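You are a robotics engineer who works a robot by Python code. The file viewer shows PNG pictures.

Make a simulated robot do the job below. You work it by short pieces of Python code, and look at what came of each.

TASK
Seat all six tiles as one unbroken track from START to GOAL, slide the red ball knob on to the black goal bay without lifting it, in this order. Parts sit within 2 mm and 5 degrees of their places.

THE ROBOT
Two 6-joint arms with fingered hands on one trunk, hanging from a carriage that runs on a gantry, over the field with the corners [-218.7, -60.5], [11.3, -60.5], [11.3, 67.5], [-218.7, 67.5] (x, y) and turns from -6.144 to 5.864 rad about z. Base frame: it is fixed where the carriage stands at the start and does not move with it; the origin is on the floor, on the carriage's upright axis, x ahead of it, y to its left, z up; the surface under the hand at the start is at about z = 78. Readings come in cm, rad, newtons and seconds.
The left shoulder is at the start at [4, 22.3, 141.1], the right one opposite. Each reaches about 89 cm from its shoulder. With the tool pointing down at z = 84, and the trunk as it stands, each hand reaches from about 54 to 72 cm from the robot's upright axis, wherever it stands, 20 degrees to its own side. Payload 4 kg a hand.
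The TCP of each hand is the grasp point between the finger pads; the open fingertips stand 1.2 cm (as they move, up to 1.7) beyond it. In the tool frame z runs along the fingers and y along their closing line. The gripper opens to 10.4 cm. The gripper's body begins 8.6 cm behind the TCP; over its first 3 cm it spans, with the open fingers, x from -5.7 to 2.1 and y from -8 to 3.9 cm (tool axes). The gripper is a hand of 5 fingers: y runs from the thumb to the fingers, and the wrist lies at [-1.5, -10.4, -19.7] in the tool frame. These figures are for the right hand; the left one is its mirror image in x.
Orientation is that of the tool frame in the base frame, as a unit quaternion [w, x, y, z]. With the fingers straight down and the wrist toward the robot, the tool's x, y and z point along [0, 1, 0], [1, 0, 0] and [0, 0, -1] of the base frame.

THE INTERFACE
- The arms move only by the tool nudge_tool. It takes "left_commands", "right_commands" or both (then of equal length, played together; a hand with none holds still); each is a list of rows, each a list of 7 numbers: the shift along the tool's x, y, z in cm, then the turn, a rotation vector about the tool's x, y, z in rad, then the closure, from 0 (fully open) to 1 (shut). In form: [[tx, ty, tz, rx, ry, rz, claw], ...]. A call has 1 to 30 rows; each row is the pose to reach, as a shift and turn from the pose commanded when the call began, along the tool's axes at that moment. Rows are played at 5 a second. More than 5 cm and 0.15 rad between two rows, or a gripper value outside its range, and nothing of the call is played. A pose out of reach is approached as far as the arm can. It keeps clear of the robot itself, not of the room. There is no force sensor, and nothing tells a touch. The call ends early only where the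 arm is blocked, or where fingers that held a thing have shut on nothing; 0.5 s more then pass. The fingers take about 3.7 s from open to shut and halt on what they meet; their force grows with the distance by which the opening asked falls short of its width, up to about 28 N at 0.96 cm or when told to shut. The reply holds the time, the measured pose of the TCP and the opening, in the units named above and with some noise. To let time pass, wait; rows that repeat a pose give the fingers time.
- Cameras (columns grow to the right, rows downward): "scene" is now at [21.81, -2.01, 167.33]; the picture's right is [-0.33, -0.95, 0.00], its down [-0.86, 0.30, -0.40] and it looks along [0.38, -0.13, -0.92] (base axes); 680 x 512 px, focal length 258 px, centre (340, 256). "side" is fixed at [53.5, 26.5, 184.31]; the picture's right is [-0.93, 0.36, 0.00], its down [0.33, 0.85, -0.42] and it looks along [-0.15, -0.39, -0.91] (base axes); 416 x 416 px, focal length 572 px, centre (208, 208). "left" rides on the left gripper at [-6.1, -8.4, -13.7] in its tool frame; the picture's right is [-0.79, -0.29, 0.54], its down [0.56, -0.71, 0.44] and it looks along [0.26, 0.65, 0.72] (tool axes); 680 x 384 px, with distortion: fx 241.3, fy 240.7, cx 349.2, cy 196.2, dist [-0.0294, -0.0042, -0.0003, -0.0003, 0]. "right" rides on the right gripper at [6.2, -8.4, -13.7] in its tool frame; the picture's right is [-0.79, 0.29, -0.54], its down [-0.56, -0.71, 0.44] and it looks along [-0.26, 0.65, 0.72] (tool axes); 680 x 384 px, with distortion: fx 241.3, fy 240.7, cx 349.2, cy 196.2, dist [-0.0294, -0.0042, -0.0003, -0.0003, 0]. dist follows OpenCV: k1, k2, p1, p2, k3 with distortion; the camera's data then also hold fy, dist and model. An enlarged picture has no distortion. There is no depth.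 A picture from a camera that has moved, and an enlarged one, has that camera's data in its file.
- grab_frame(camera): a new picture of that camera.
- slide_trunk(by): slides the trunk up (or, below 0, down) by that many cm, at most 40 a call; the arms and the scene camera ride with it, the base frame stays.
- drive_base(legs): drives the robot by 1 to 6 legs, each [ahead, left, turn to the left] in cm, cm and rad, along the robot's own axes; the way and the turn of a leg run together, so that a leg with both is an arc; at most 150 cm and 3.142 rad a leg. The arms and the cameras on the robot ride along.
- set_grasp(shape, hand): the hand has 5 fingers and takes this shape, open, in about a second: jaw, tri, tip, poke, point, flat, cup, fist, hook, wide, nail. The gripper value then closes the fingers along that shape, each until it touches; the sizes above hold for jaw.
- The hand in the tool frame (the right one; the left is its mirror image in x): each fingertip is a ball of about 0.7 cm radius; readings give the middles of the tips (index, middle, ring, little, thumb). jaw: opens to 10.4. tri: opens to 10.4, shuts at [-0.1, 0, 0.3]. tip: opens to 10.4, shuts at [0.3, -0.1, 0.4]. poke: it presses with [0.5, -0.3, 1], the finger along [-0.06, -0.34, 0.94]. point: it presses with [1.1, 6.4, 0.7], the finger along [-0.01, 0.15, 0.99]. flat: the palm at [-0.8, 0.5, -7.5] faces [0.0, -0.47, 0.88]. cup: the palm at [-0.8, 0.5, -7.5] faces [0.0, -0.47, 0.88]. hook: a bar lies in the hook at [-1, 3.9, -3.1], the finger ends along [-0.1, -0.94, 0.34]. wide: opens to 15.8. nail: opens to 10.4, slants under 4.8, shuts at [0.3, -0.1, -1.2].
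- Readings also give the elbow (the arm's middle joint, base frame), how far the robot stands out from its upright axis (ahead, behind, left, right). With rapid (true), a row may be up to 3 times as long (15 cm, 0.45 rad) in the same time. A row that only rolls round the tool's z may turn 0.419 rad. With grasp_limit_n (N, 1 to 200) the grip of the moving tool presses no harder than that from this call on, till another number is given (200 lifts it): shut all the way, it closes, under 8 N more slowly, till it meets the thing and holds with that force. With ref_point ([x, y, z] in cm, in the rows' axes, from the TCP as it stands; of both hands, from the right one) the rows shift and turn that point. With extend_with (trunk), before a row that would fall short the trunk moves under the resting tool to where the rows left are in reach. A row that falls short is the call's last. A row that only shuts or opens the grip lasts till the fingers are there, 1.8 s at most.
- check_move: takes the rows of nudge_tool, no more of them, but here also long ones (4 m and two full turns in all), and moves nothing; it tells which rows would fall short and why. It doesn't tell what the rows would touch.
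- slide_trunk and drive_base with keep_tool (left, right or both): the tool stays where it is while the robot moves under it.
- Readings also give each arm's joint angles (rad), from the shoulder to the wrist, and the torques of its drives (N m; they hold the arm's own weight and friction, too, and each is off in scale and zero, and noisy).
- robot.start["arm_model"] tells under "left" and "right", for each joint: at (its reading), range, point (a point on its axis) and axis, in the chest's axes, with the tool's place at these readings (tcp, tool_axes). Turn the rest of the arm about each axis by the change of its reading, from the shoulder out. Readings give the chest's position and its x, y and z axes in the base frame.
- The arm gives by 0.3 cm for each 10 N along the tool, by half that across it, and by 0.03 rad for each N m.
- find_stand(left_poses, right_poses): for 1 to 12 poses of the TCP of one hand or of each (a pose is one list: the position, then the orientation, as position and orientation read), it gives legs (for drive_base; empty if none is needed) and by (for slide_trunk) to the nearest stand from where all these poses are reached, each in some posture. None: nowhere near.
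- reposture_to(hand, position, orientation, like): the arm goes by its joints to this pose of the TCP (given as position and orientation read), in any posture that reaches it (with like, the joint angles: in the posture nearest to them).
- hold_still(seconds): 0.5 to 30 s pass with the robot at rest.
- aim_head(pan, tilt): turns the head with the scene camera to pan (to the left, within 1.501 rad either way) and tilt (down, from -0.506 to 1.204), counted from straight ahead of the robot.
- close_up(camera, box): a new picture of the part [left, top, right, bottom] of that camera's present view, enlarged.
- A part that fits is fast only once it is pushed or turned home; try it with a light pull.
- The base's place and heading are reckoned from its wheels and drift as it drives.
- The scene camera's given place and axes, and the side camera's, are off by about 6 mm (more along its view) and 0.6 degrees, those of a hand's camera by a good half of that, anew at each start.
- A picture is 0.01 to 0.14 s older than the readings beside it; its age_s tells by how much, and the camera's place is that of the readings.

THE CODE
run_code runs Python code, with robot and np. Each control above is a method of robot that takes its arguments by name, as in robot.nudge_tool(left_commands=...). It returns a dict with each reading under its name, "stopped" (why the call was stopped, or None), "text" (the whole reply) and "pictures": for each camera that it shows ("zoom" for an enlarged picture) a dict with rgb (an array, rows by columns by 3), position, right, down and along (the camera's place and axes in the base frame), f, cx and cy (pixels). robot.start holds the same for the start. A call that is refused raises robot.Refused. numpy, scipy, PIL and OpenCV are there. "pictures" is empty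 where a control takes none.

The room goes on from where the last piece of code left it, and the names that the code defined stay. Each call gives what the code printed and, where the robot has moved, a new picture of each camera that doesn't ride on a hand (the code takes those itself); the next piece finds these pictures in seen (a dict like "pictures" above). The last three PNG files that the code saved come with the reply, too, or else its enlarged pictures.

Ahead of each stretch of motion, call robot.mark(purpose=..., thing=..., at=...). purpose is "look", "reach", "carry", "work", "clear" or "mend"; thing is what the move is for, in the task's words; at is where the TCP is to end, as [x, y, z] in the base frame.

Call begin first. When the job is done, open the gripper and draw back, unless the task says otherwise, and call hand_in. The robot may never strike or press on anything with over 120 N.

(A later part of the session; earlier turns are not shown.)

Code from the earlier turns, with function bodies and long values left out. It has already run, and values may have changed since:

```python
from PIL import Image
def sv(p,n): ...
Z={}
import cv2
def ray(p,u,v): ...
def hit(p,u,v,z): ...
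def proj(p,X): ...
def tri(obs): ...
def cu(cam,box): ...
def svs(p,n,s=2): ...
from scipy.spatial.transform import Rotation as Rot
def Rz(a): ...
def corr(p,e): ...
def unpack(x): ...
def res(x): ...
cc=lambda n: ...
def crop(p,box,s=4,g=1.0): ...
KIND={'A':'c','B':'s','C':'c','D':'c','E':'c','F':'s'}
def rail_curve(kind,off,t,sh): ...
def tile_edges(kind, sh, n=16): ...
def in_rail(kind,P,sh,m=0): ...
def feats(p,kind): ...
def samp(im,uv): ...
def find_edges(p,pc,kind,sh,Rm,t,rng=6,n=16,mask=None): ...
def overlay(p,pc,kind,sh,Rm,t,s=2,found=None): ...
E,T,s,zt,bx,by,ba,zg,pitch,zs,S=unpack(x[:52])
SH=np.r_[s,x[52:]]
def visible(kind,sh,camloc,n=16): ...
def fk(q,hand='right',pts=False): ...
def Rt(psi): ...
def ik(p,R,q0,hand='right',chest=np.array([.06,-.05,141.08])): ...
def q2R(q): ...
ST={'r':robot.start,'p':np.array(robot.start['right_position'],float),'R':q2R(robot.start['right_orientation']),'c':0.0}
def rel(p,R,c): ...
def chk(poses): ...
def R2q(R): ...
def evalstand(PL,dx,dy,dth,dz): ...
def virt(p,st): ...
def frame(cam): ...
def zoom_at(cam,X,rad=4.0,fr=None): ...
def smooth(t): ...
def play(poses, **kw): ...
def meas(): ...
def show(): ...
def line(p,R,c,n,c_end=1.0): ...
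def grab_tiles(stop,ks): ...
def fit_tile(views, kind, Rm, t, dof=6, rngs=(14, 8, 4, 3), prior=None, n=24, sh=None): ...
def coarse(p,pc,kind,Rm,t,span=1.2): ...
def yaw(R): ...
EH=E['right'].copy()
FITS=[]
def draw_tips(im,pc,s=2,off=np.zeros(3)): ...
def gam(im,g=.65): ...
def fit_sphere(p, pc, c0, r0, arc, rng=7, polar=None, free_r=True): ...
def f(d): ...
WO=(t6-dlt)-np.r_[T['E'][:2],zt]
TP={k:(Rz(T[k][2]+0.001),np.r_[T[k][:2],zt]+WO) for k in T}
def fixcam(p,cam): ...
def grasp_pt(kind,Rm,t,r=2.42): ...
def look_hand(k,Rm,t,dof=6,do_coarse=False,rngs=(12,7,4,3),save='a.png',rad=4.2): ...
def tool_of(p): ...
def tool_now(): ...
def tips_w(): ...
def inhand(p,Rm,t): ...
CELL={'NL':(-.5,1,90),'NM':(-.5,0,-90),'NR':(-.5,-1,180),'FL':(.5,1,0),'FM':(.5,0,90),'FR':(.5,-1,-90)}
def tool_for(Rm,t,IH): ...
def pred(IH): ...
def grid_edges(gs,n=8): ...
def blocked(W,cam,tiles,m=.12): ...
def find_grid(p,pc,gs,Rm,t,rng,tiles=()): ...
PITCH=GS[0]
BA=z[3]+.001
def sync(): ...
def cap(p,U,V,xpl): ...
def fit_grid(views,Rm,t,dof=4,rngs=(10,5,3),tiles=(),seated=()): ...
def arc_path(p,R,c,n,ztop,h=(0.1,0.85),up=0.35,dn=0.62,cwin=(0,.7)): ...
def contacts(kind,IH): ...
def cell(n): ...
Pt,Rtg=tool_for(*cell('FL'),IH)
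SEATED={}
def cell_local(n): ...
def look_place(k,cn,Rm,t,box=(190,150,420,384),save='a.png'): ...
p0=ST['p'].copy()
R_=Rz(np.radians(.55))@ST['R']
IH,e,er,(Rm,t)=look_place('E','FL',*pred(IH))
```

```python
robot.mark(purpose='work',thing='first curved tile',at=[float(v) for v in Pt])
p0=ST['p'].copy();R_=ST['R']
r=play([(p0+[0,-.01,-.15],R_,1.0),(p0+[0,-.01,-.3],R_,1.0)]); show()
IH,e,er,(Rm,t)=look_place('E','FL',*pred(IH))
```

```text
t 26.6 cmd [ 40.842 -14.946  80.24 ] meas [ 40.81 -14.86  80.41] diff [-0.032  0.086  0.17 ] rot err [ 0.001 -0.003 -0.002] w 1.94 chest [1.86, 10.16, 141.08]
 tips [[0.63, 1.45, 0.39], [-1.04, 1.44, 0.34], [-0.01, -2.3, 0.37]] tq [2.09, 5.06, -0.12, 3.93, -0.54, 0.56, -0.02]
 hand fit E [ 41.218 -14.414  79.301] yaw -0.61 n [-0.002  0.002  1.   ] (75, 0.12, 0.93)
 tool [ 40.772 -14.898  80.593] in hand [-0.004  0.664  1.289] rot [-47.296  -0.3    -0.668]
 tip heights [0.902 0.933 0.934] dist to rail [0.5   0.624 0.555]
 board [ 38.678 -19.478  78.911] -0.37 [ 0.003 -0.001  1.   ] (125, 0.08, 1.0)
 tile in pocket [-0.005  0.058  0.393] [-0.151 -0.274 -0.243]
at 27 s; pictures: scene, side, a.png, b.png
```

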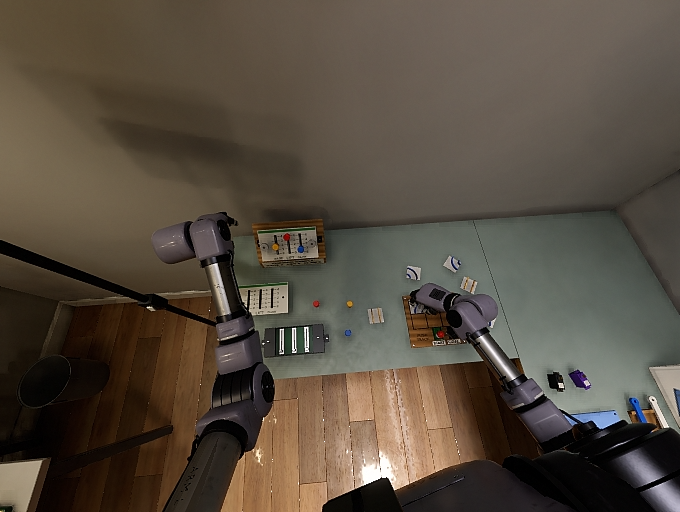

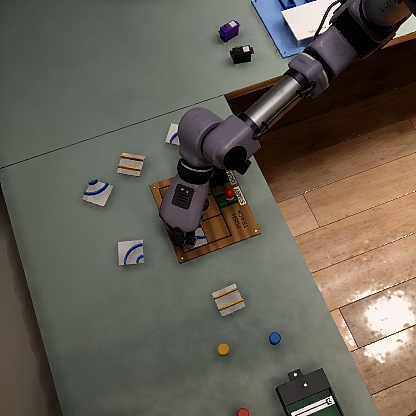

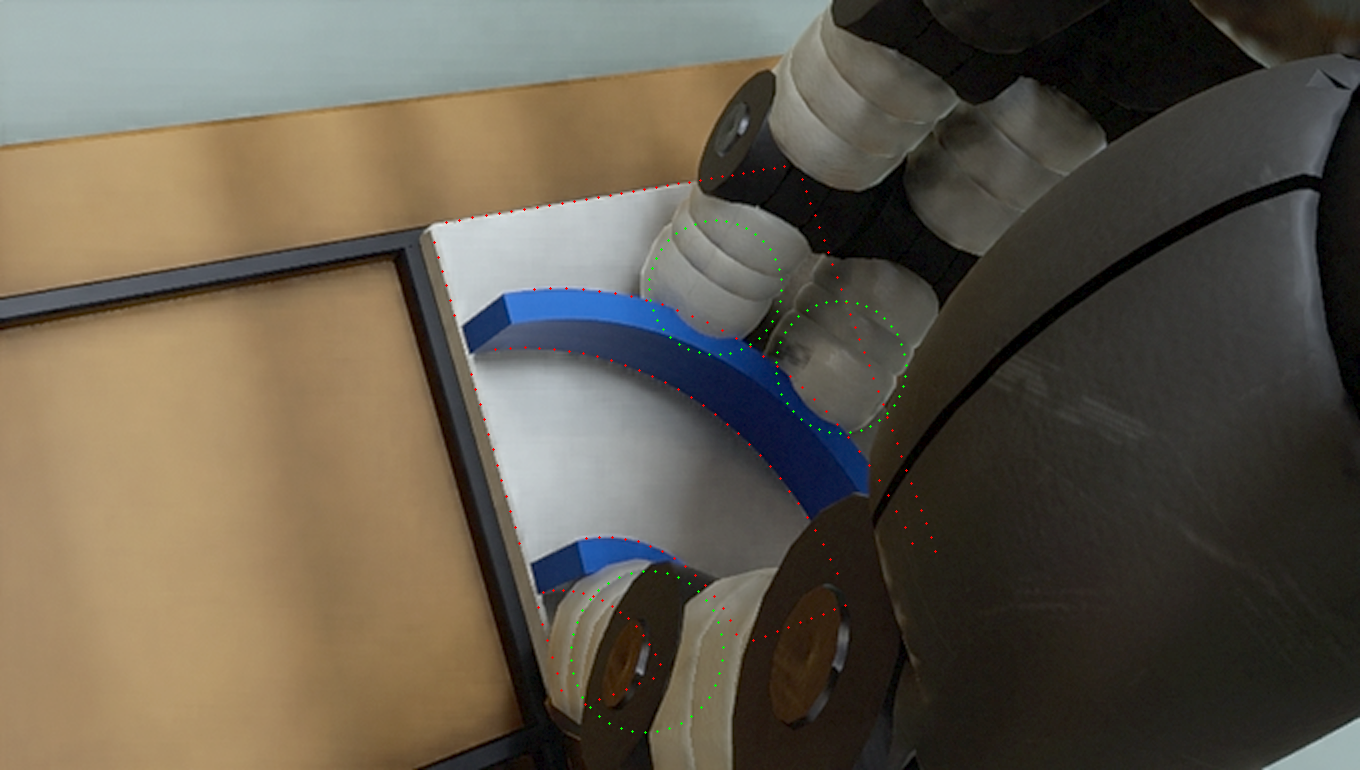

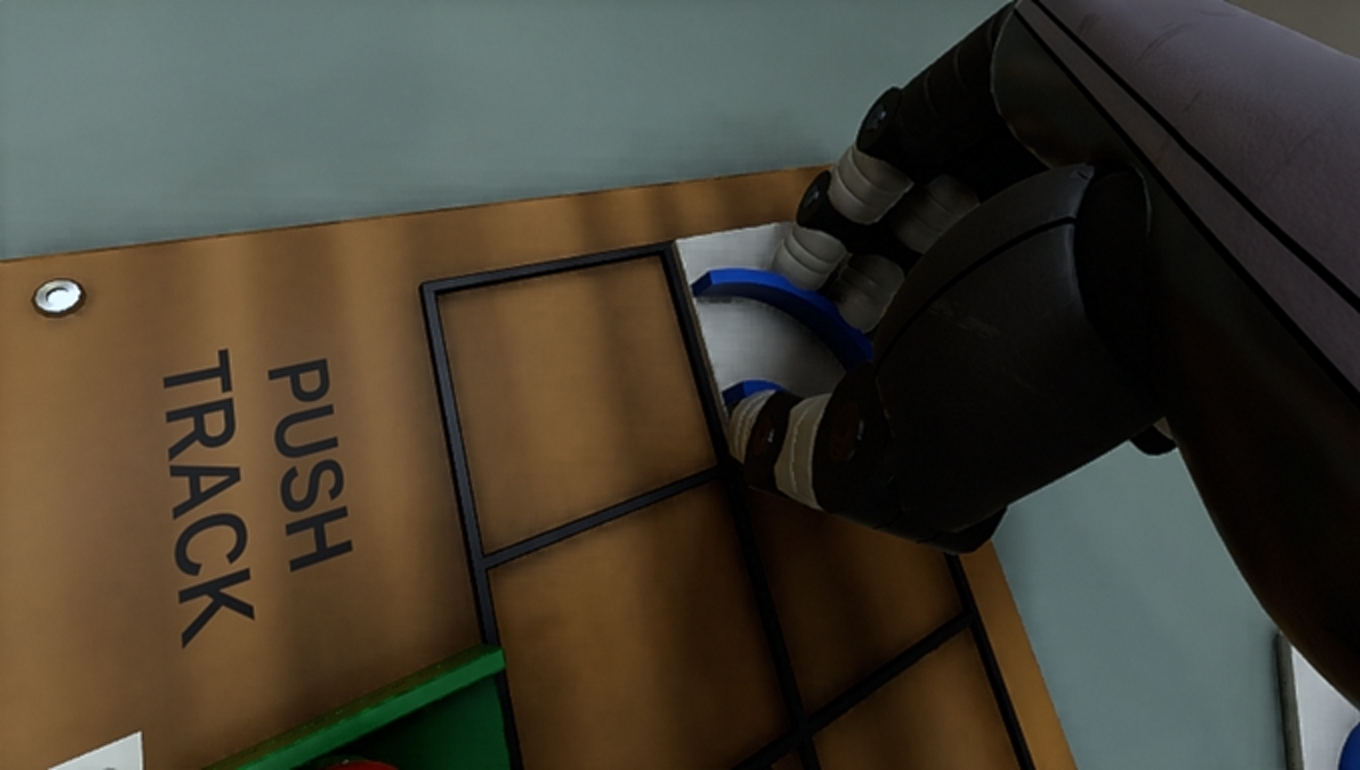

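```python
def note_seated(k,cn,e,er):
    Rc,tc=cell_local(cn); SEATED[cn]=(k,Rot.from_rotvec(er).as_matrix()@Rc,tc+e)
note_seated('E','FL',e,er)
def release(thing,c=.63,up=2.0):
    p0=ST['p'].copy();R_=ST['R']
    robot.mark(purpose='clear',thing=thing,at=[float(v) for v in p0+[0,0,up]])
    r=play([(p0+[0,0,.15],R_,.7),(p0+[0,0,.15],R_,c),(p0+[0,0,.4],R_,c),(p0+[0,0,up*.6],R_,c),(p0+[0,0,up],R_,c)]); show()
release('first curved tile')
_,e,er,_=look_place('E','FL',Rm,t); note_seated('E','FL',e,er)
```

```text
t 28.8 cmd [ 40.842 -14.946  82.24 ] meas [ 40.95 -14.87  82.26] diff [0.108 0.076 0.02 ] rot err [ 0.001 -0.003 -0.002] w 3.89 chest [1.86, 10.17, 141.07]
 tips [[0.83, 2.67, 0.42], [-1.06, 2.51, 0.24], [-0.02, -2.72, 0.49]] tq [1.95, 6.15, -0.16, 4.52, -0.5, 0.58, 0.04]
 hand fit E [ 41.347 -14.384  79.185] yaw -0.52 n [-0.001  0.004  1.   ] (115, 0.11, 0.98)
 tool [ 41.061 -14.826  82.247] in hand [0.063 0.529 3.061] rot [-47.218  -0.067  -0.761]
 tip heights [2.648 2.803 2.573] dist to rail [1.858 1.817 0.767]
 board [ 38.828 -19.436  78.725] -0.32 [ 0.002 -0.003  1.   ] (137, 0.09, 1.0)
 tile in pocket [-0.022  0.045  0.449] [-0.419 -0.173 -0.207]
at 29 s; pictures: scene, side, a.png, b.png
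```

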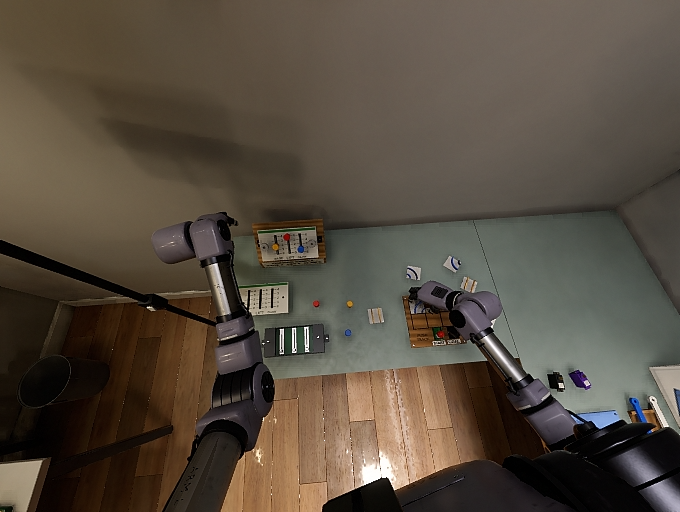

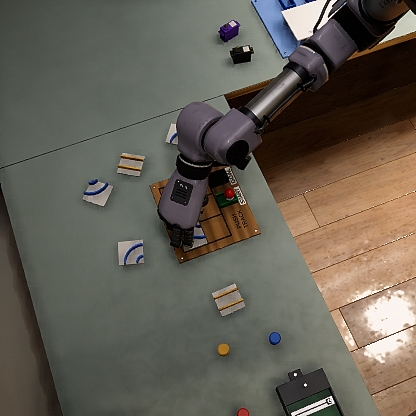

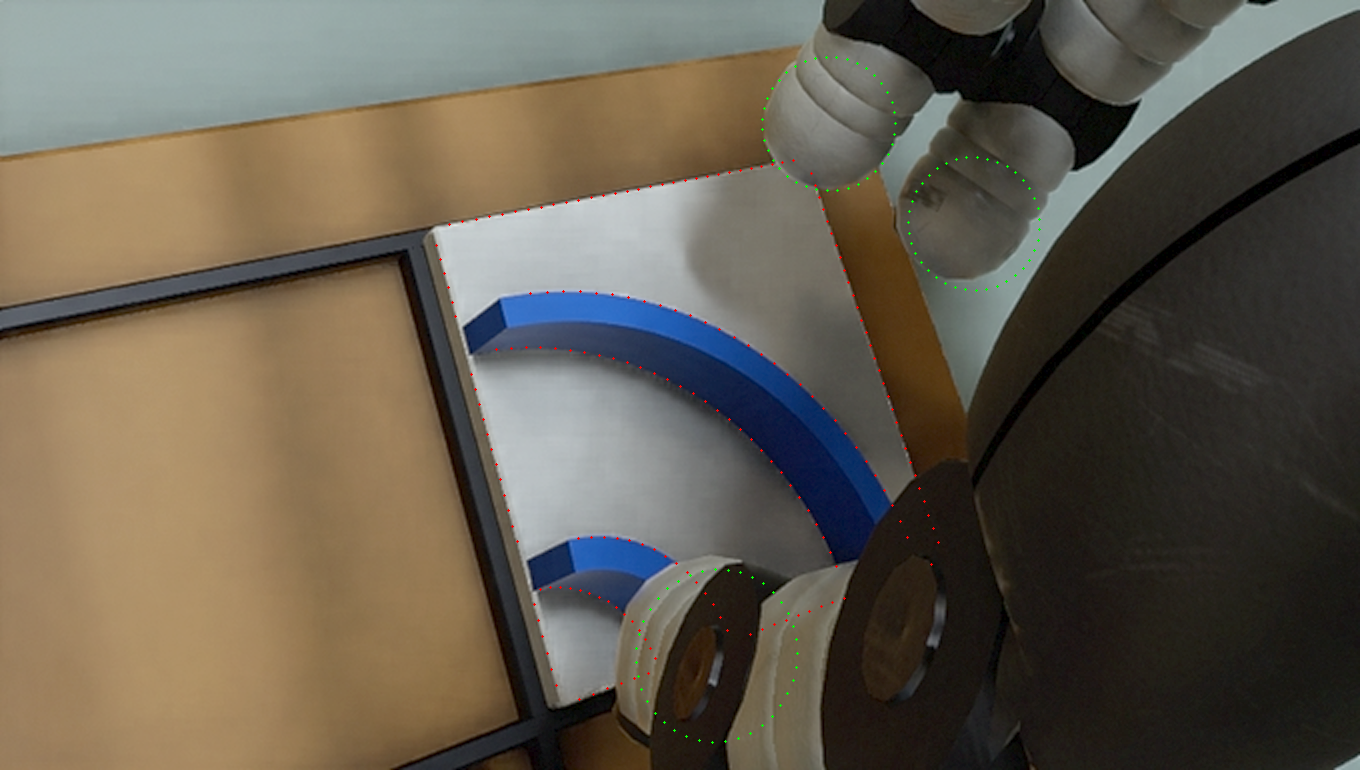

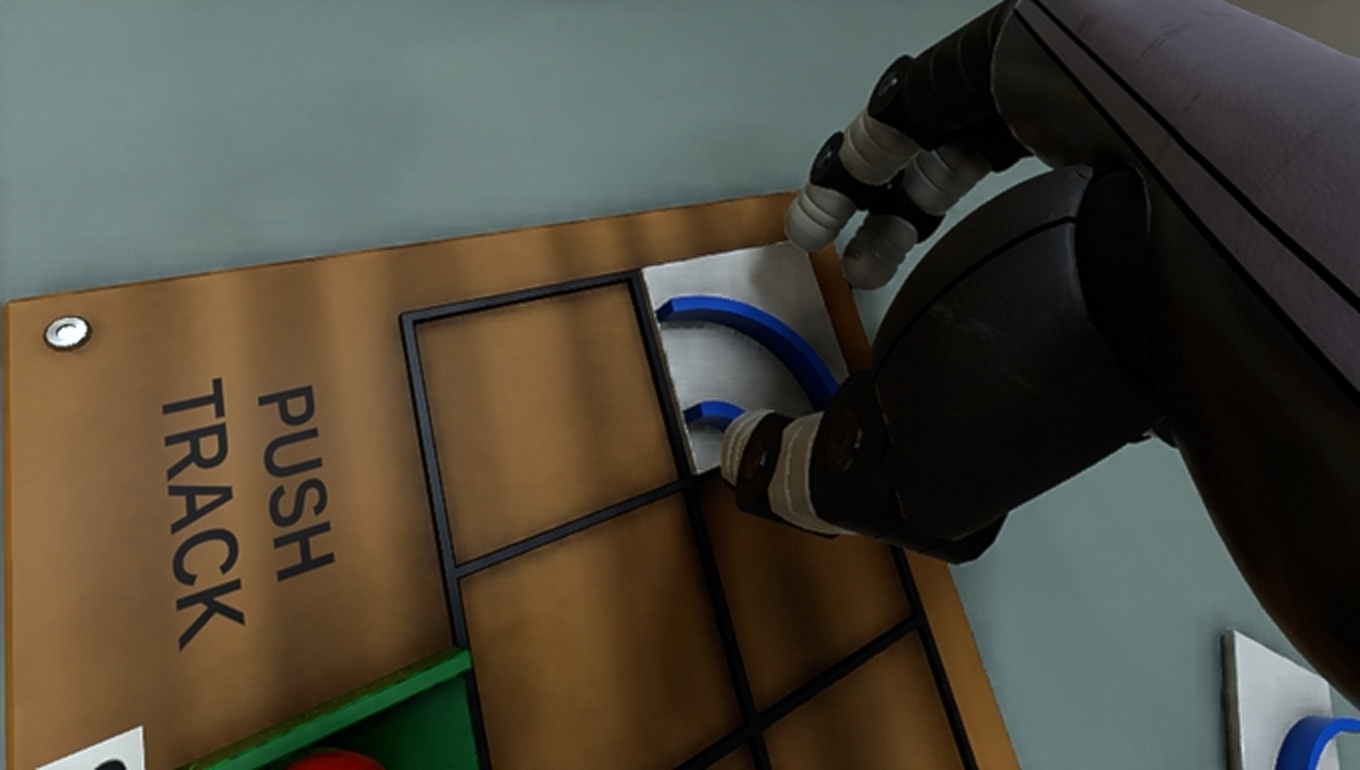

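```python
BC=np.array([38.69,-19.45,78.8])
def cell(n): 
    i,j,a=CELL[n]; return Rz(BA+np.radians(a)),BC+Rz(BA)@np.array([i*PITCH,j*PITCH,0.45])
for k in 'ABCDF': TP[k]=(TP[k][0],TP[k][1]+[.06,-.07,-.05])
BIAS=np.array([.02,.08,.03])  # measured minus commanded
g=TP['F'][1]+[0,0,1.5]
robot.mark(purpose='reach',thing='first straight tile',at=[float(v) for v in g-[0,0,.3]])
r=play(arc_path(g-BIAS,Rt(yaw(TP['F'][0])+270),0.62,14,82.8,h=(0,.8),dn=.6)); show()
Rm,t,p,M=look_hand('F',*TP['F'],do_coarse=True); IH=inhand(p,Rm,t);contacts('s',IH)
```

```text
t 31.9 cmd [39.316  0.081 80.088] meas [39.28  0.11 80.03] diff [-0.036  0.029 -0.058] rot err [ 0.002  0.    -0.001] w 3.87 chest [1.85, 10.17, 141.07]
 tips [[0.83, 2.67, 0.42], [-0.95, 2.74, 0.39], [-0.02, -2.72, 0.49]] tq [5.65, 1.11, -0.05, 5.15, 0.13, 0.25, 0.03]
 hand fit F [39.306  0.11  78.58 ] yaw -178.28 n [ 0.    -0.014  1.   ] (110, 0.36, 0.82)
 tool [39.35   0.073 80.097] in hand [0.04  0.041 1.518] rot [90.212 -0.871 -0.13 ]
 tip heights [1.059 1.084 1.069] dist to rail [1.299 1.363 1.395]
at 32 s; pictures: scene, side, a.png
```

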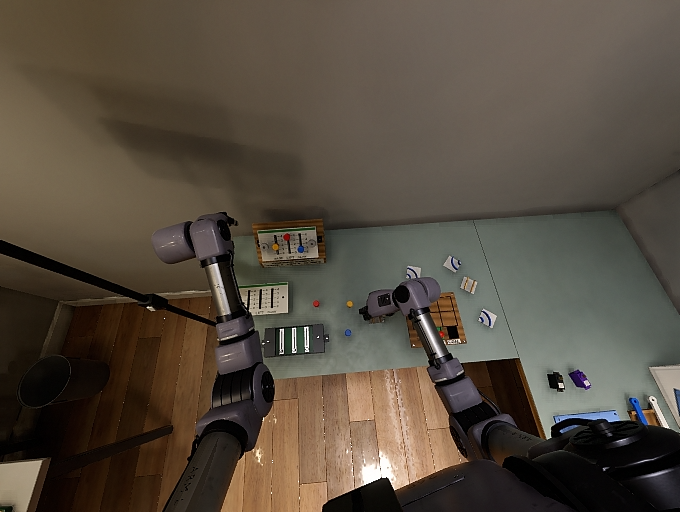

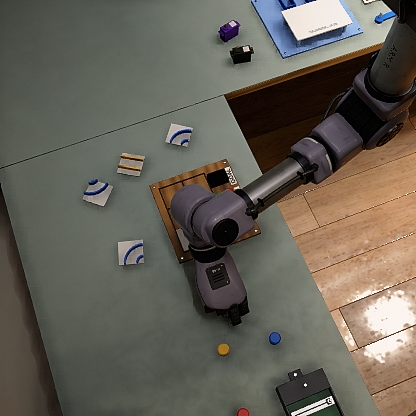

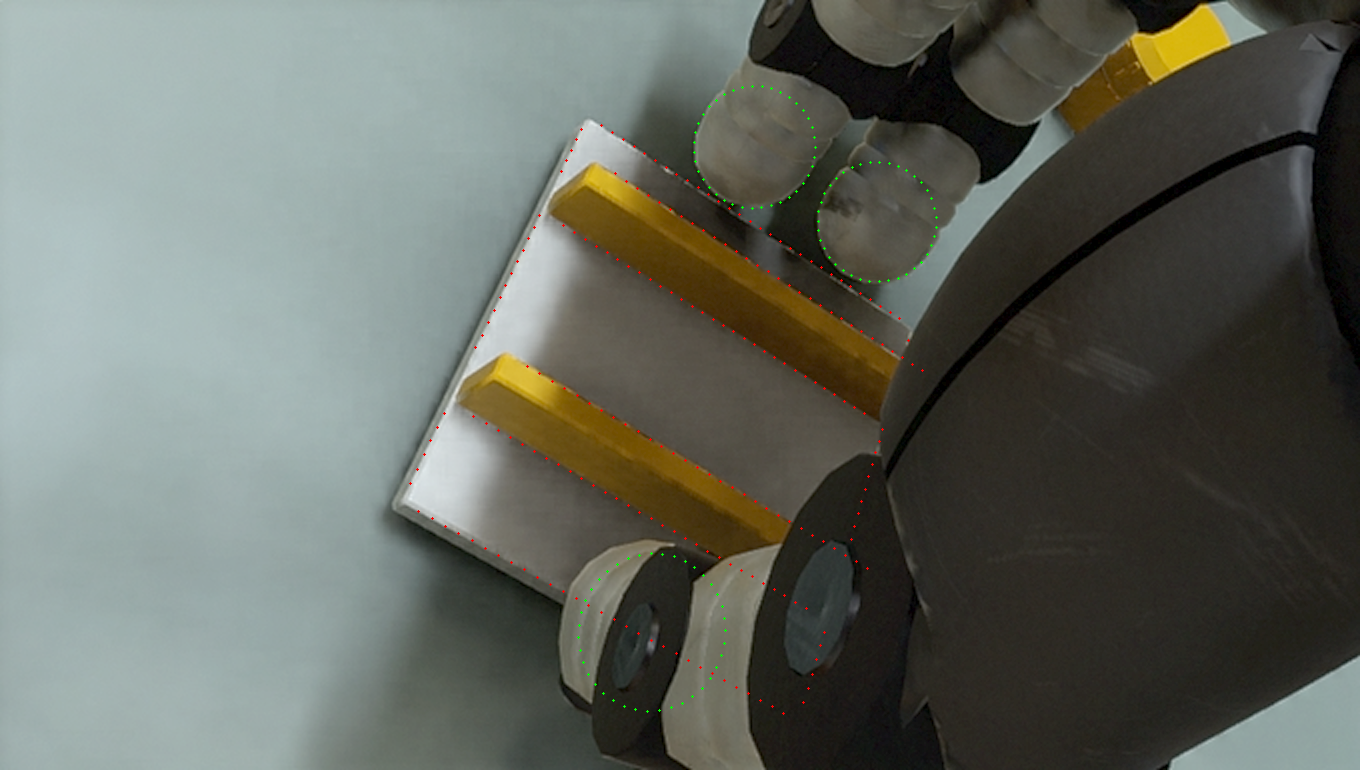

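```python
PF0=p
R4,t4,M,q=fit_tile([(p,corr(p,EH))],'s',Rz(np.radians(yaw(Rm))),t,4,(4,3));print(t4,q);IH4=inhand(p,R4,t4)
def grip(k,IHm,ty,zt_=1.2,tx=0.0):
    d=ST['R']@(IHm[1]-[tx,ty,zt_]);p0=ST['p']+d;R_=ST['R'];print(' corr',d)
    play([(p0-[0,0,d[2]*.5],R_,.67),(p0,R_,.69),(p0,R_,1.0)],grasp_limit_n=4); show()
grip('F',IH4,0.0,tx=-.05)
Rm,t,p,M=look_hand('F',R4,t4); IH=inhand(p,Rm,t);contacts('s',IH); PF1=p
```

```text
[39.275  0.045 78.707] (111, 0.27, 0.75)
 tool [39.35   0.073 80.097] in hand [ 0.072 -0.024  1.391] rot [90.106 -0.072 -0.111]
 corr [-0.122 -0.028 -0.191]
t 34.1 cmd [39.195  0.053 79.897] meas [39.23  0.13 80.03] diff [0.035 0.077 0.133] rot err [ 0.002  0.    -0.003] w 2.51 chest [1.86, 10.18, 141.07]
 tips [[0.74, 1.89, 0.38], [-1.0, 1.93, 0.45], [-0.04, -1.96, 0.2]] tq [5.84, 1.1, 0.01, 4.59, 0.04, 0.28, -0.07]
 hand fit F [39.48   0.395 78.291] yaw -177.47 n [ 0.009 -0.014  1.   ] (86, 0.19, 0.88)
 tool [39.305  0.132 80.024] in hand [-0.185  0.257  1.732] rot [91.038 -0.759  0.381]
 tip heights [1.324 1.265 1.561] dist to rail [0.318 0.325 0.843]
at 34 s; pictures: scene, side, a.png
```

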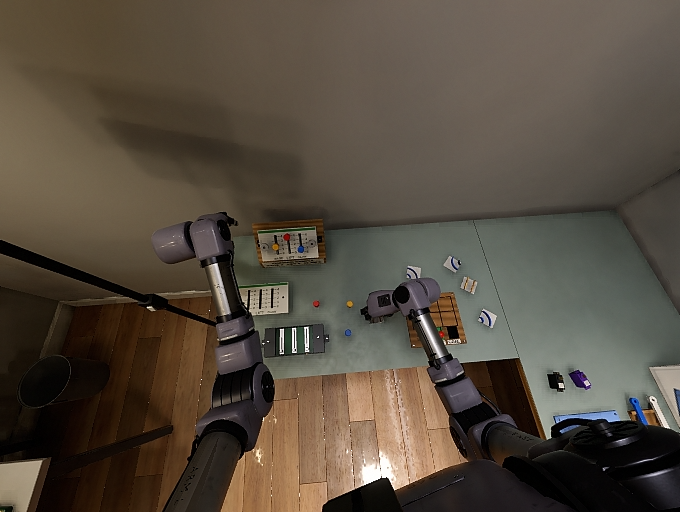

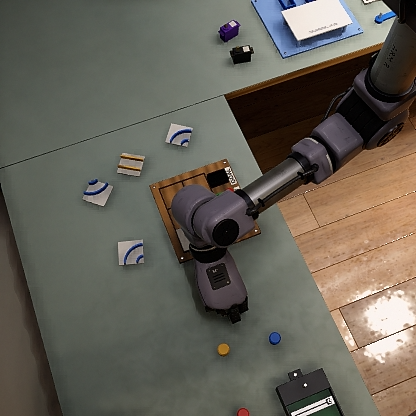

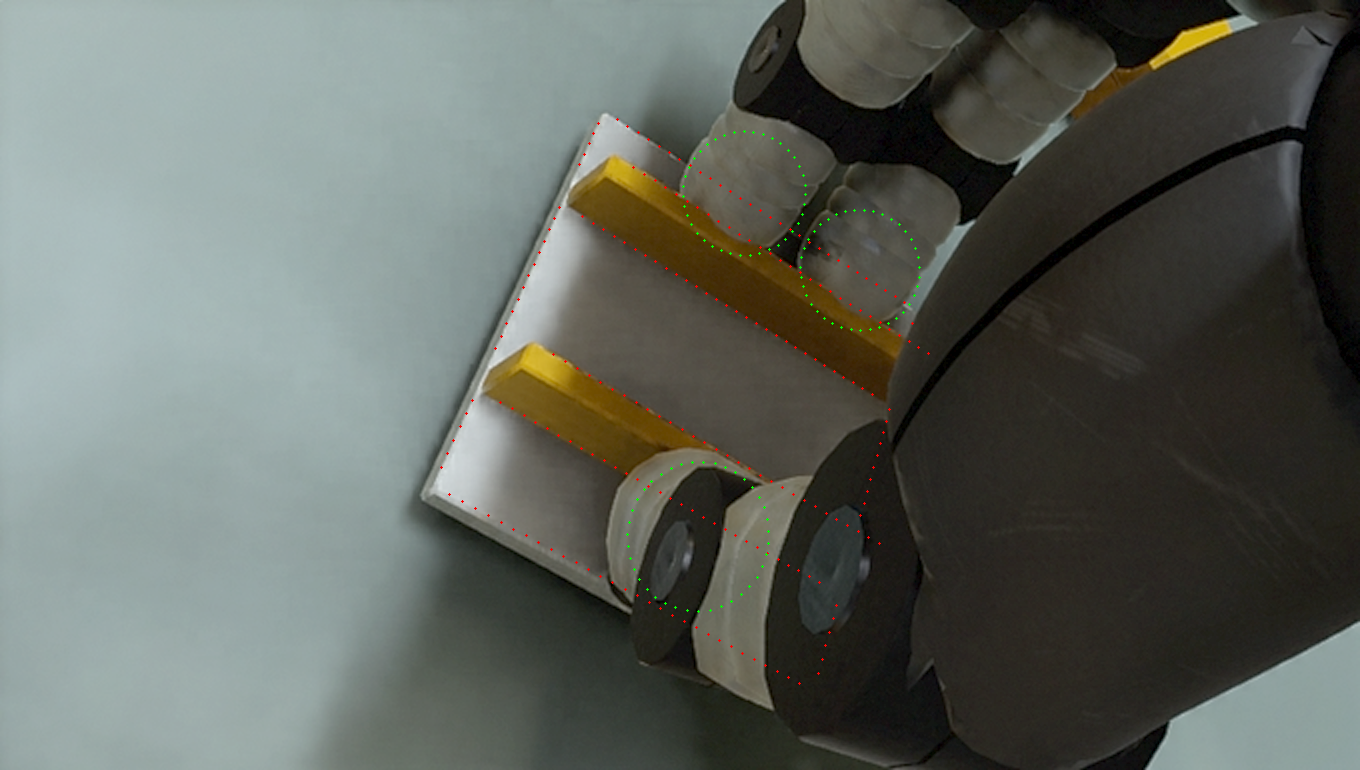

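```python
pz=cu('right',[270,215,383,279]); Image.fromarray(gam(cv2.resize(pz['rgb'],None,fx=2,fy=2,interpolation=cv2.INTER_CUBIC))).save('a.png')
Image.fromarray(crop(PF1,(195,150,365,320),6,.7)).save('b.png')
pa=zoom_at('scene',TP['F'][1],5);pb=zoom_at('side',TP['F'][1],5)
A_=gam(overlay(pa,fixcam(pa,'scene'),'s',SH,*TP['F'],4))[624:1424,960:1760];B_=gam(overlay(pb,fixcam(pb,'side'),'s',SH,*TP['F'],3))[224:1024,224:1024]
Image.fromarray(np.hstack([A_,B_])).save('c.png')
```

```text
at 34 s; pictures: a.png, b.png, c.png
```

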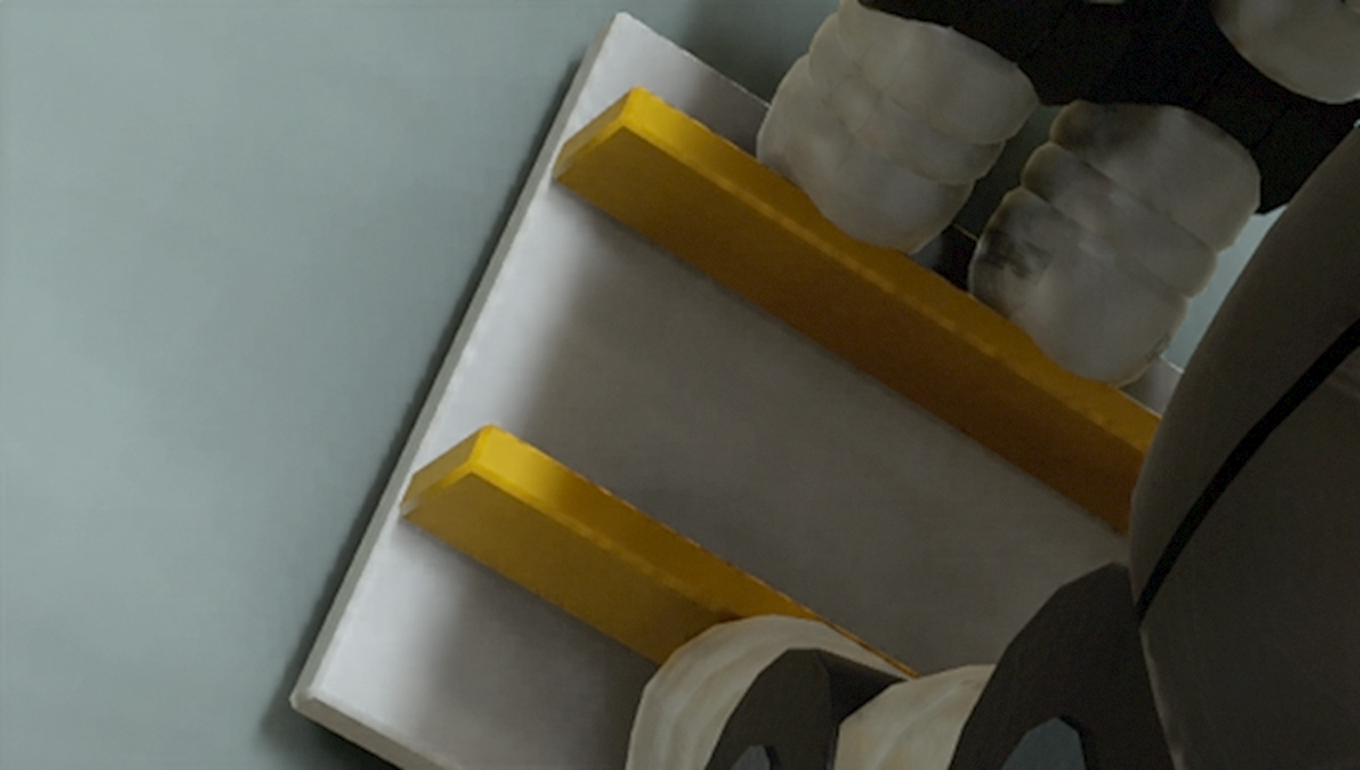

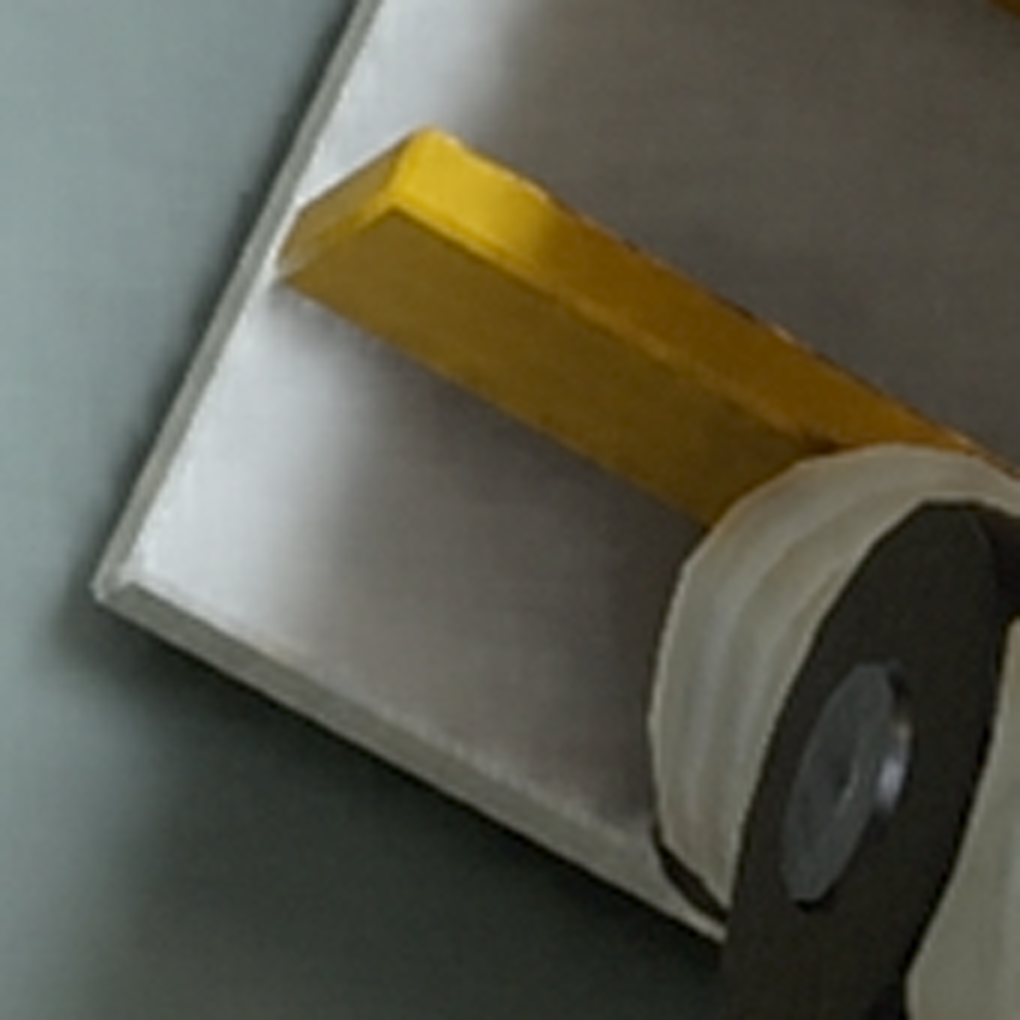

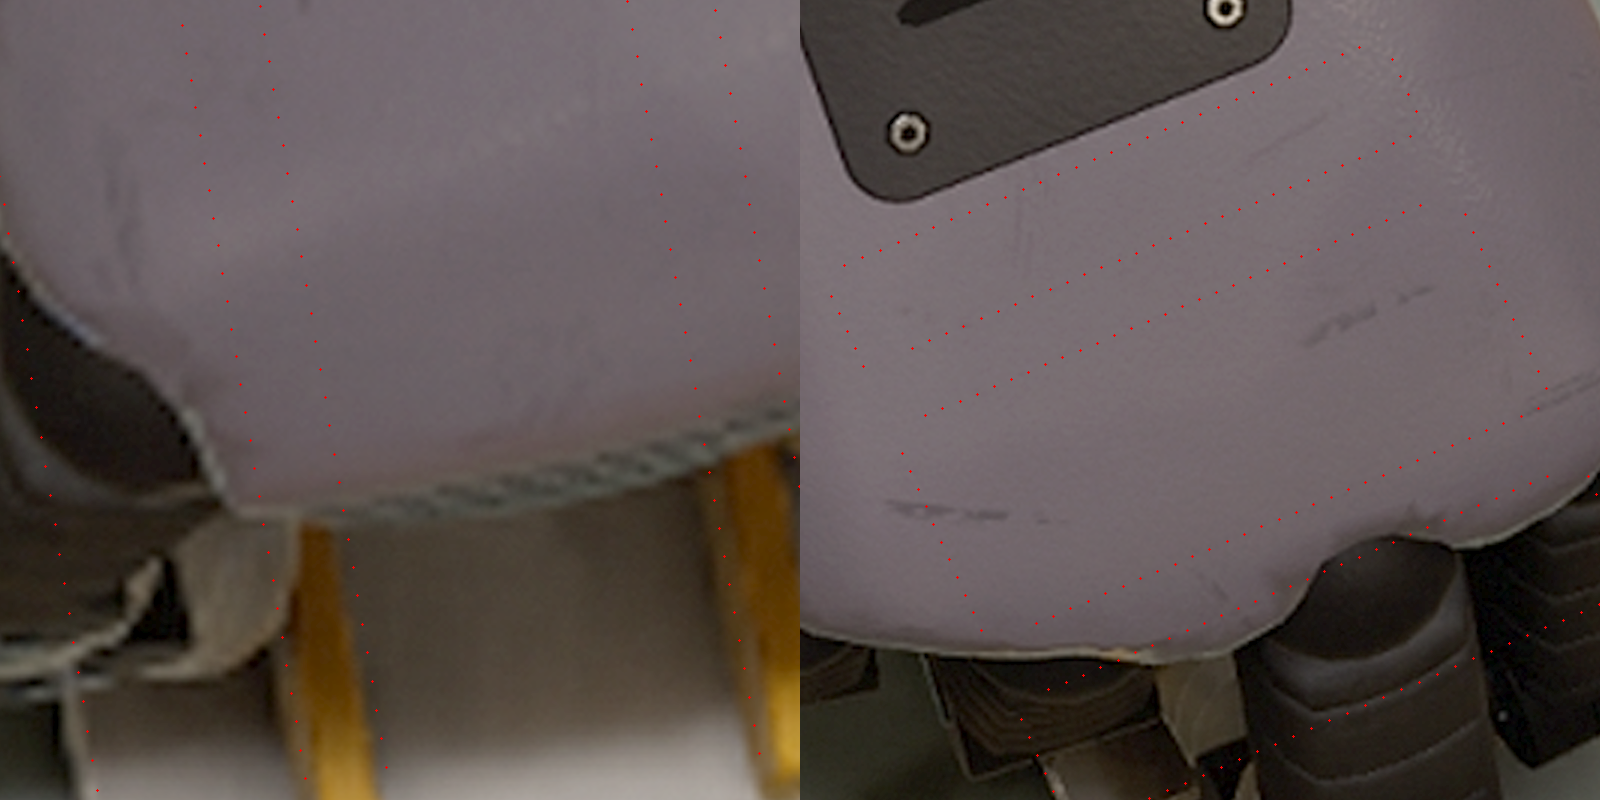

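```python
def prof(p,pc,kind,Rm,t):
    L,C=feats(p,kind); cam=Rm.T@(pc['position']-t)
    for q in range(4):
        M=Rz(q*np.pi/2);d=cam-M@[2.455,0,0];d/=np.linalg.norm(d);f_=d@M[:,0]
        if f_<.25: continue
        zs=np.arange(.2,-.6,-.01);out=[]
        for y in np.linspace(-2.2,2.2,30):
            W=(np.stack([0*zs+2.455,0*zs+y,zs],-1)@M.T)@Rm.T+t;uv=proj(pc,W);out.append(np.log(samp(L,uv)+8))
        g=-np.gradient(np.median(out,0));pk=[(round(zs[i],2),round(g[i],3)) for i in range(1,len(g)-1) if g[i]>g[i-1] and g[i]>=g[i+1] and g[i]>.01]
        print('  side',q,'f',round(f_,2),pk)
for stop,k,p,_ in FITS:
    if k=='F': continue
    pc=corr(p,EH);t0=np.r_[T[k][:2],zt]+WO
    R6,t6,M,q=fit_tile([(p,pc)],'c',Rz(T[k][2]),t0,4,(8,4));R6,t6,M,q=fit_tile([(p,pc)],'c',R6,t6,6,(3,3));print(stop,k,q);prof(p,pc,'c',R6,t6)
for k in 'EDF':
    print(k);prof(Z['r0_'+k],cc('r0_'+k),KIND[k],Rz(T[k][2]),np.r_[T[k][:2],zt])
```

```text
1 D (146, 0.13, 0.99)
  side 3 f 0.33 [(np.float64(0.09), np.float32(0.016)), (np.float64(0.02), np.float32(0.039)), (np.float64(-0.03), np.float32(0.049)), (np.float64(-0.09), np.float32(0.03)), (np.float64(-0.31), np.float32(0.045))]
1 E (157, 0.14, 1.0)
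  side 2 f 0.29 [(np.float64(0.06), np.float32(0.026)), (np.float64(-0.04), np.float32(0.048)), (np.float64(-0.1), np.float32(0.03)), (np.float64(-0.31), np.float32(0.035)), (np.float64(-0.34), np.float32(0.037))]
2 E (140, 0.15, 0.99)
  side 2 f 0.39 [(np.float64(-0.02), np.float32(0.071)), (np.float64(-0.31), np.float32(0.085)), (np.float64(-0.34), np.float32(0.09))]
3 E (94, 0.14, 0.97)
  side 2 f 0.48 [(np.float64(-0.01), np.float32(0.09)), (np.float64(-0.33), np.float32(0.136))]
E
  side 3 f 0.58 [(np.float64(0.08), np.float32(0.018)), (np.float64(-0.02), np.float32(0.076)), (np.float64(-0.4), np.float32(0.164))]
D
  side 0 f 0.32 [(np.float64(0.14), np.float32(0.014)), (np.float64(0.1), np.float32(0.021)), (np.float64(-0.02), np.float32(0.046)), (np.float64(-0.06), np.float32(0.046)), (np.float64(-0.13), np.float32(0.023)), (np.float64(-0.18), np.float32(0.012)), (np.float64(-0.25), np.float32(0.026)), (np.float64(-0.35), np.float32(0.065)), (np.float64(-0.37), np.float32(0.067)), (np.float64(-0.4), np.float32(0.072))]
  side 3 f 0.35 [(np.float64(-0.0), np.float32(0.045)), (np.float64(-0.04), np.float32(0.051)), (np.float64(-0.13), np.float32(0.01)), (np.float64(-0.31), np.float32(0.053)), (np.float64(-0.35), np.float32(0.056))]
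F
  side 1 f 0.52 [(np.float64(-0.02), np.float32(0.091)), (np.float64(-0.37), np.float32(0.226))]
at 34 s; pictures: none, as the robot has not moved
```

```python
_te=tile_edges
def tile_edges(kind,sh,n=16):
    P,Tn,N,Ty=_te(kind,sh,n); m=Ty==3; P=P.copy(); P[m]-=N[m]*.05; P[m,2]=-.45
    if kind=='s': m=Ty==1; P[m]-=N[m]*.02
    return P,Tn,N,Ty
def visible(kind,sh,camloc,n=16):
    P,Tn,N,Ty=tile_edges(kind,sh,n)
    d=camloc-P; D=np.linalg.norm(d,axis=1); d/=D[:,None]; f=(d*N).sum(1); near=D<35
    ok=np.where(Ty==0,True,np.where(Ty==1,f<0,np.where(Ty==2,f>0.05,(f>0.17)&near)))
    Q=P[:,None]+d[:,None]*np.linspace(0.1,3,60)[None,:,None]
    occ=np.where((Ty==0)|(Ty==3),in_rail(kind,Q,sh,0.08).any(1),in_rail(kind,Q,sh,-0.03).any(1))
    return ok&~occ
OCC={'tiles':[],'tips':None}
def find_edges(p,pc,kind,sh,Rm,t,rng=6,n=16,mask=None):
    P,Tn,N,Ty=tile_edges(kind,sh,n)
    vis=visible(kind,sh,Rm.T@(pc['position']-t),n)
    W=P@Rm.T+t; uv=proj(pc,W); tg=proj(pc,W+0.01*Tn@Rm.T)-uv; tg/=np.linalg.norm(tg,axis=1)[:,None]
    others=[o for o in OCC['tiles'] if np.linalg.norm((o[2]-t)[:2])>2]
    if others: vis&=~blocked(W,pc['position'],others,.0)
    d=pc['position']-W;D=np.linalg.norm(d,axis=1);d/=D[:,None];f_=(d*(N@Rm.T)).sum(1)
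    if OCC['tips'] is not None:
        for c,rad in OCC['tips']:
            s_=np.maximum(((c-W)*d).sum(1),0); vis&=np.linalg.norm(W+d*s_[:,None]-c,axis=1)>rad
    nn=np.stack([-tg[:,1],tg[:,0]],-1); o=proj(pc,W+0.01*N@Rm.T)-uv; nn*=np.sign((o*nn).sum(1))[:,None]
    H,Wd=p['rgb'].shape[:2]
    vis&=(uv[:,0]>rng+3)&(uv[:,0]<Wd-rng-4)&(uv[:,1]>rng+3)&(uv[:,1]<H-rng-4)&((W-pc['position'])@pc['along']>1)
    L,C=feats(p,kind)
    if '_g' not in p: p['_g']=cv2.GaussianBlur(p['rgb'].astype(np.float32),(0,0),.7)
    im=p['_g'];CH=(im[...,2]-im[...,0])*(1 if kind=='c' else -1);LL=np.log(L+8)
    ss=np.arange(-rng,rng+.01,.25); idx=[];pts=[]
    for i in np.where(vis)[0]:
        ln=uv[i]+ss[:,None]*nn[i]
        if Ty[i]==3: F,sg,th=LL,-1,.12
        elif Ty[i]==0: F,sg,th=L,-1,7
        elif kind=='c': F,sg,th=L,1,7
        else: F,sg,th=CH,-1,7
        g=sg*(samp(F,ln+.75*nn[i])-samp(F,ln-.75*nn[i]))
        pk=np.where((g[1:-1]>g[:-2])&(g[1:-1]>=g[2:])&(g[1:-1]>max(th,.5*g.max())))[0]+1
        if not len(pk): continue
        j=pk[np.argmin(np.abs(ss[pk]))] if Ty[i] in (0,3) else pk[np.argmax(g[pk])]
        q=ln[j]+nn[i]*.25*0.5*(g[j-1]-g[j+1])/(g[j-1]-2*g[j]+g[j+1]-1e-9)
        cin=samp(C,(q-2.5*nn[i])[None])[0]; cout=samp(C,(q+3*nn[i])[None])[0]
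        if Ty[i] in (1,2) and (cin<.3 or cout>.3): continue
        if Ty[i] in (0,3) and (cin>.25 or (cout>.3 and kind=='c')): continue
        idx.append(i);pts.append(q)
    idx=np.array(idx,int)
    return idx,np.array(pts).reshape(-1,2),nn[idx]
def set_tips(P=None,R=None):
    if P is None: P,R=tool_now()
    ft=np.array(ST['r']['right_fingertips']);o=[]
    for i,sg,rad in ((0,1,.75),(1,1,.75),(4,-1,.9)):
        o+=[(P+R@ft[i],rad),(P+R@(ft[i]+[0,sg*.45,-.8]),rad+.1),(P+R@(ft[i]+[0,sg*.85,-1.6]),rad+.25)]
    OCC['tips']=o
def fix_yaw(R): return Rz(np.radians(yaw(R)))
set_tips()
pcs=fixcam(pa,'scene')
Rs_,ts_,M,q=fit_tile([(pa,pcs)],'s',fix_yaw(R4),np.r_[TP['F'][1][:2],78.668],3,(8,4,3));print('scene',ts_+[.06,-.07,-.05],yaw(Rs_),q)
for pp in (PF1,pz):
    pc=corr(pp,EH)
    R_,t_,M,q=fit_tile([(pp,pc)],'s',Rs_,ts_,3,(10,6,3));print(t_,q)
    R_,t_,M,q=fit_tile([(pp,pc)],'s',R_,t_,4,(3,3));print(t_,q)
    R_,t_,M,q=fit_tile([(pp,pc)],'s',R_,t_,6,(3,3));print(t_,R_[:,2],q);IH=inhand(pp,R_,t_);contacts('s',IH)
    if pp is PF1: IHF=IH; Image.fromarray(gam(overlay(pp,pc,'s',SH,R_,t_,2,M[0][2]))).save('a.png')
```

```text
scene [39.37   0.174 78.618] -177.80557364438997 (53, 0.33, 0.91)
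[39.385  0.171 78.668] (107, 0.47, 0.79)
[39.368  0.137 78.74 ] (110, 0.39, 0.78)
[39.341  0.085 78.813] [0.019 0.018 1.   ] (114, 0.19, 0.9)
 tool [39.305  0.132 80.024] in hand [-0.038 -0.048  1.21 ] rot [90.576  1.081  0.977]
 tip heights [0.853 0.814 0.974] dist to rail [0.58  0.604 0.58 ]
[39.378  0.194 78.668] (86, 0.99, 0.52)
[39.404  0.234 78.584] (80, 0.59, 0.66)
[39.394  0.213 78.579] [0.025 0.014 1.   ] (82, 0.19, 0.89)
 tool [39.305  0.132 80.024] in hand [-0.094  0.078  1.445] rot [90.646  0.804  1.309]
 tip heights [1.071 1.041 1.215] dist to rail [0.457 0.478 0.704]
at 34 s; pictures: a.png
```

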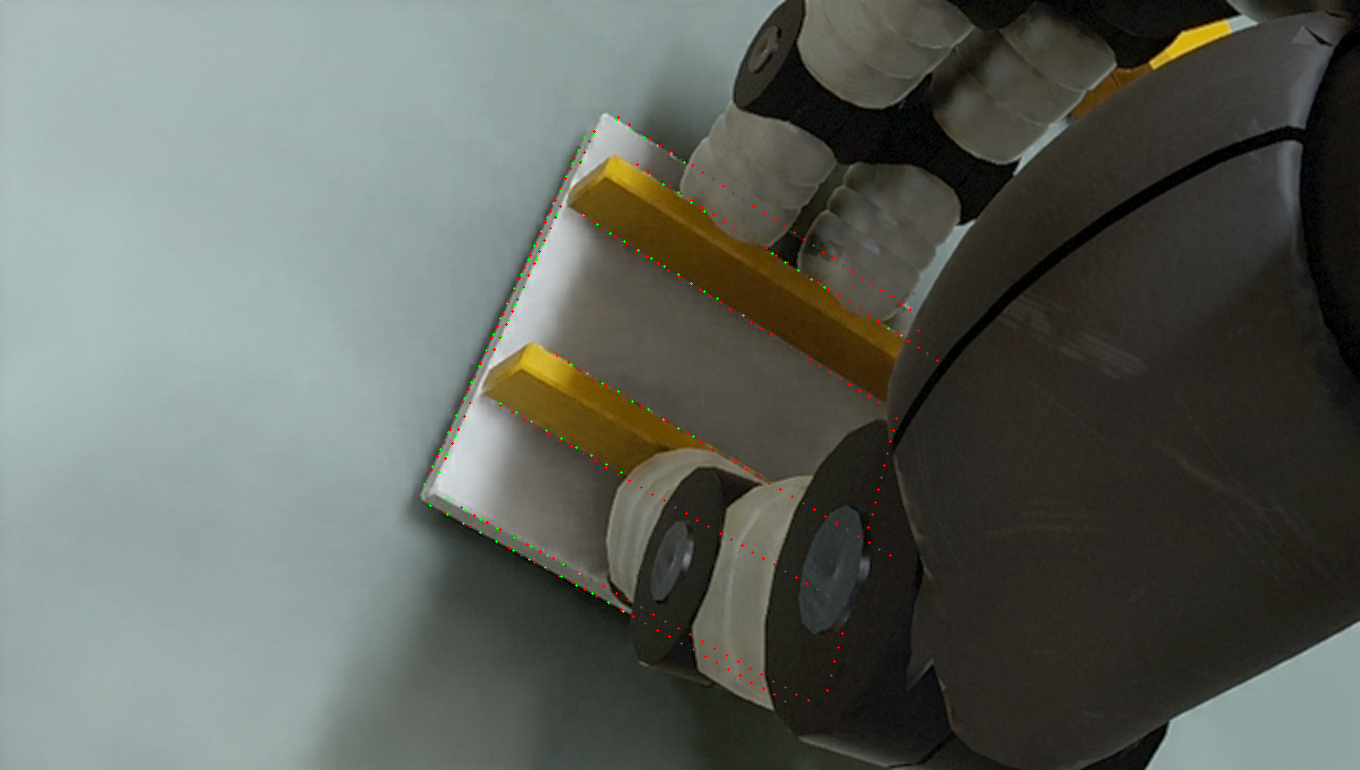

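```python
IH=IHF
Pt,Rtg=tool_for(*cell('NR'),IH)
robot.mark(purpose='carry',thing='first straight tile',at=[float(v) for v in Pt])
BOX=[262,205,392,305]
ref=cu('right',BOX)
r=play(line(ST['p']+[0,0,2.2],ST['R'],1.0,4),grasp_limit_n=3.5); show()
def look_hand(k,Rm,t,dof=6,do_coarse=False,rngs=(10,6,4,3),save='a.png',rad=4.2):
    p=zoom_at('right',t+[0,0,.3],rad); pc=corr(p,EH); set_tips(*tool_of(p))
    if do_coarse: t=coarse(p,pc,KIND[k],Rm,t)
    Rm,t,M,q=fit_tile([(p,pc)],KIND[k],Rm,t,3,rngs[:2])
    Rm,t,M,q=fit_tile([(p,pc)],KIND[k],Rm,t,dof,rngs[1:])
    print(' hand fit',k,t,'yaw',round(yaw(Rm),2),'n',Rm[:,2],q)
    if save: Image.fromarray(gam(overlay(p,pc,KIND[k],SH,Rm,t,2,M[0][2]))).save(save)
    return Rm,t,p,M
Rm,t,p,M=look_hand('F',*pred(IH)); IH=inhand(p,Rm,t);contacts('s',IH)
now=cu('right',BOX)
Image.fromarray(cv2.resize(gam(np.dstack([ref['rgb'][...,0],now['rgb'][...,0],now['rgb'][...,0]])),None,fx=2,fy=2,interpolation=cv2.INTER_CUBIC)).save('b.png')
```

```text
t 35.4 cmd [39.195  0.053 82.097] meas [39.42  0.07 82.11] diff [0.225 0.017 0.013] rot err [-0.    -0.    -0.003] w 2.31 chest [1.86, 10.17, 141.07]
 tips [[0.74, 1.89, 0.38], [-1.0, 1.93, 0.45], [0.01, -1.94, 0.32]] tq [6.37, 1.29, -0.19, 4.85, 0.18, 0.19, -0.01]
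 hand fit F [39.371 -0.018 80.908] yaw -178.91 n [ 0.028 -0.012  1.   ] (100, 0.27, 0.85)
 tool [39.362  0.019 82.152] in hand [-0.011 -0.036  1.244] rot [89.652 -0.72   1.447]
 tip heights [0.821 0.794 0.947] dist to rail [0.582 0.632 0.542]
at 35 s; pictures: scene, side, a.png, b.png
```

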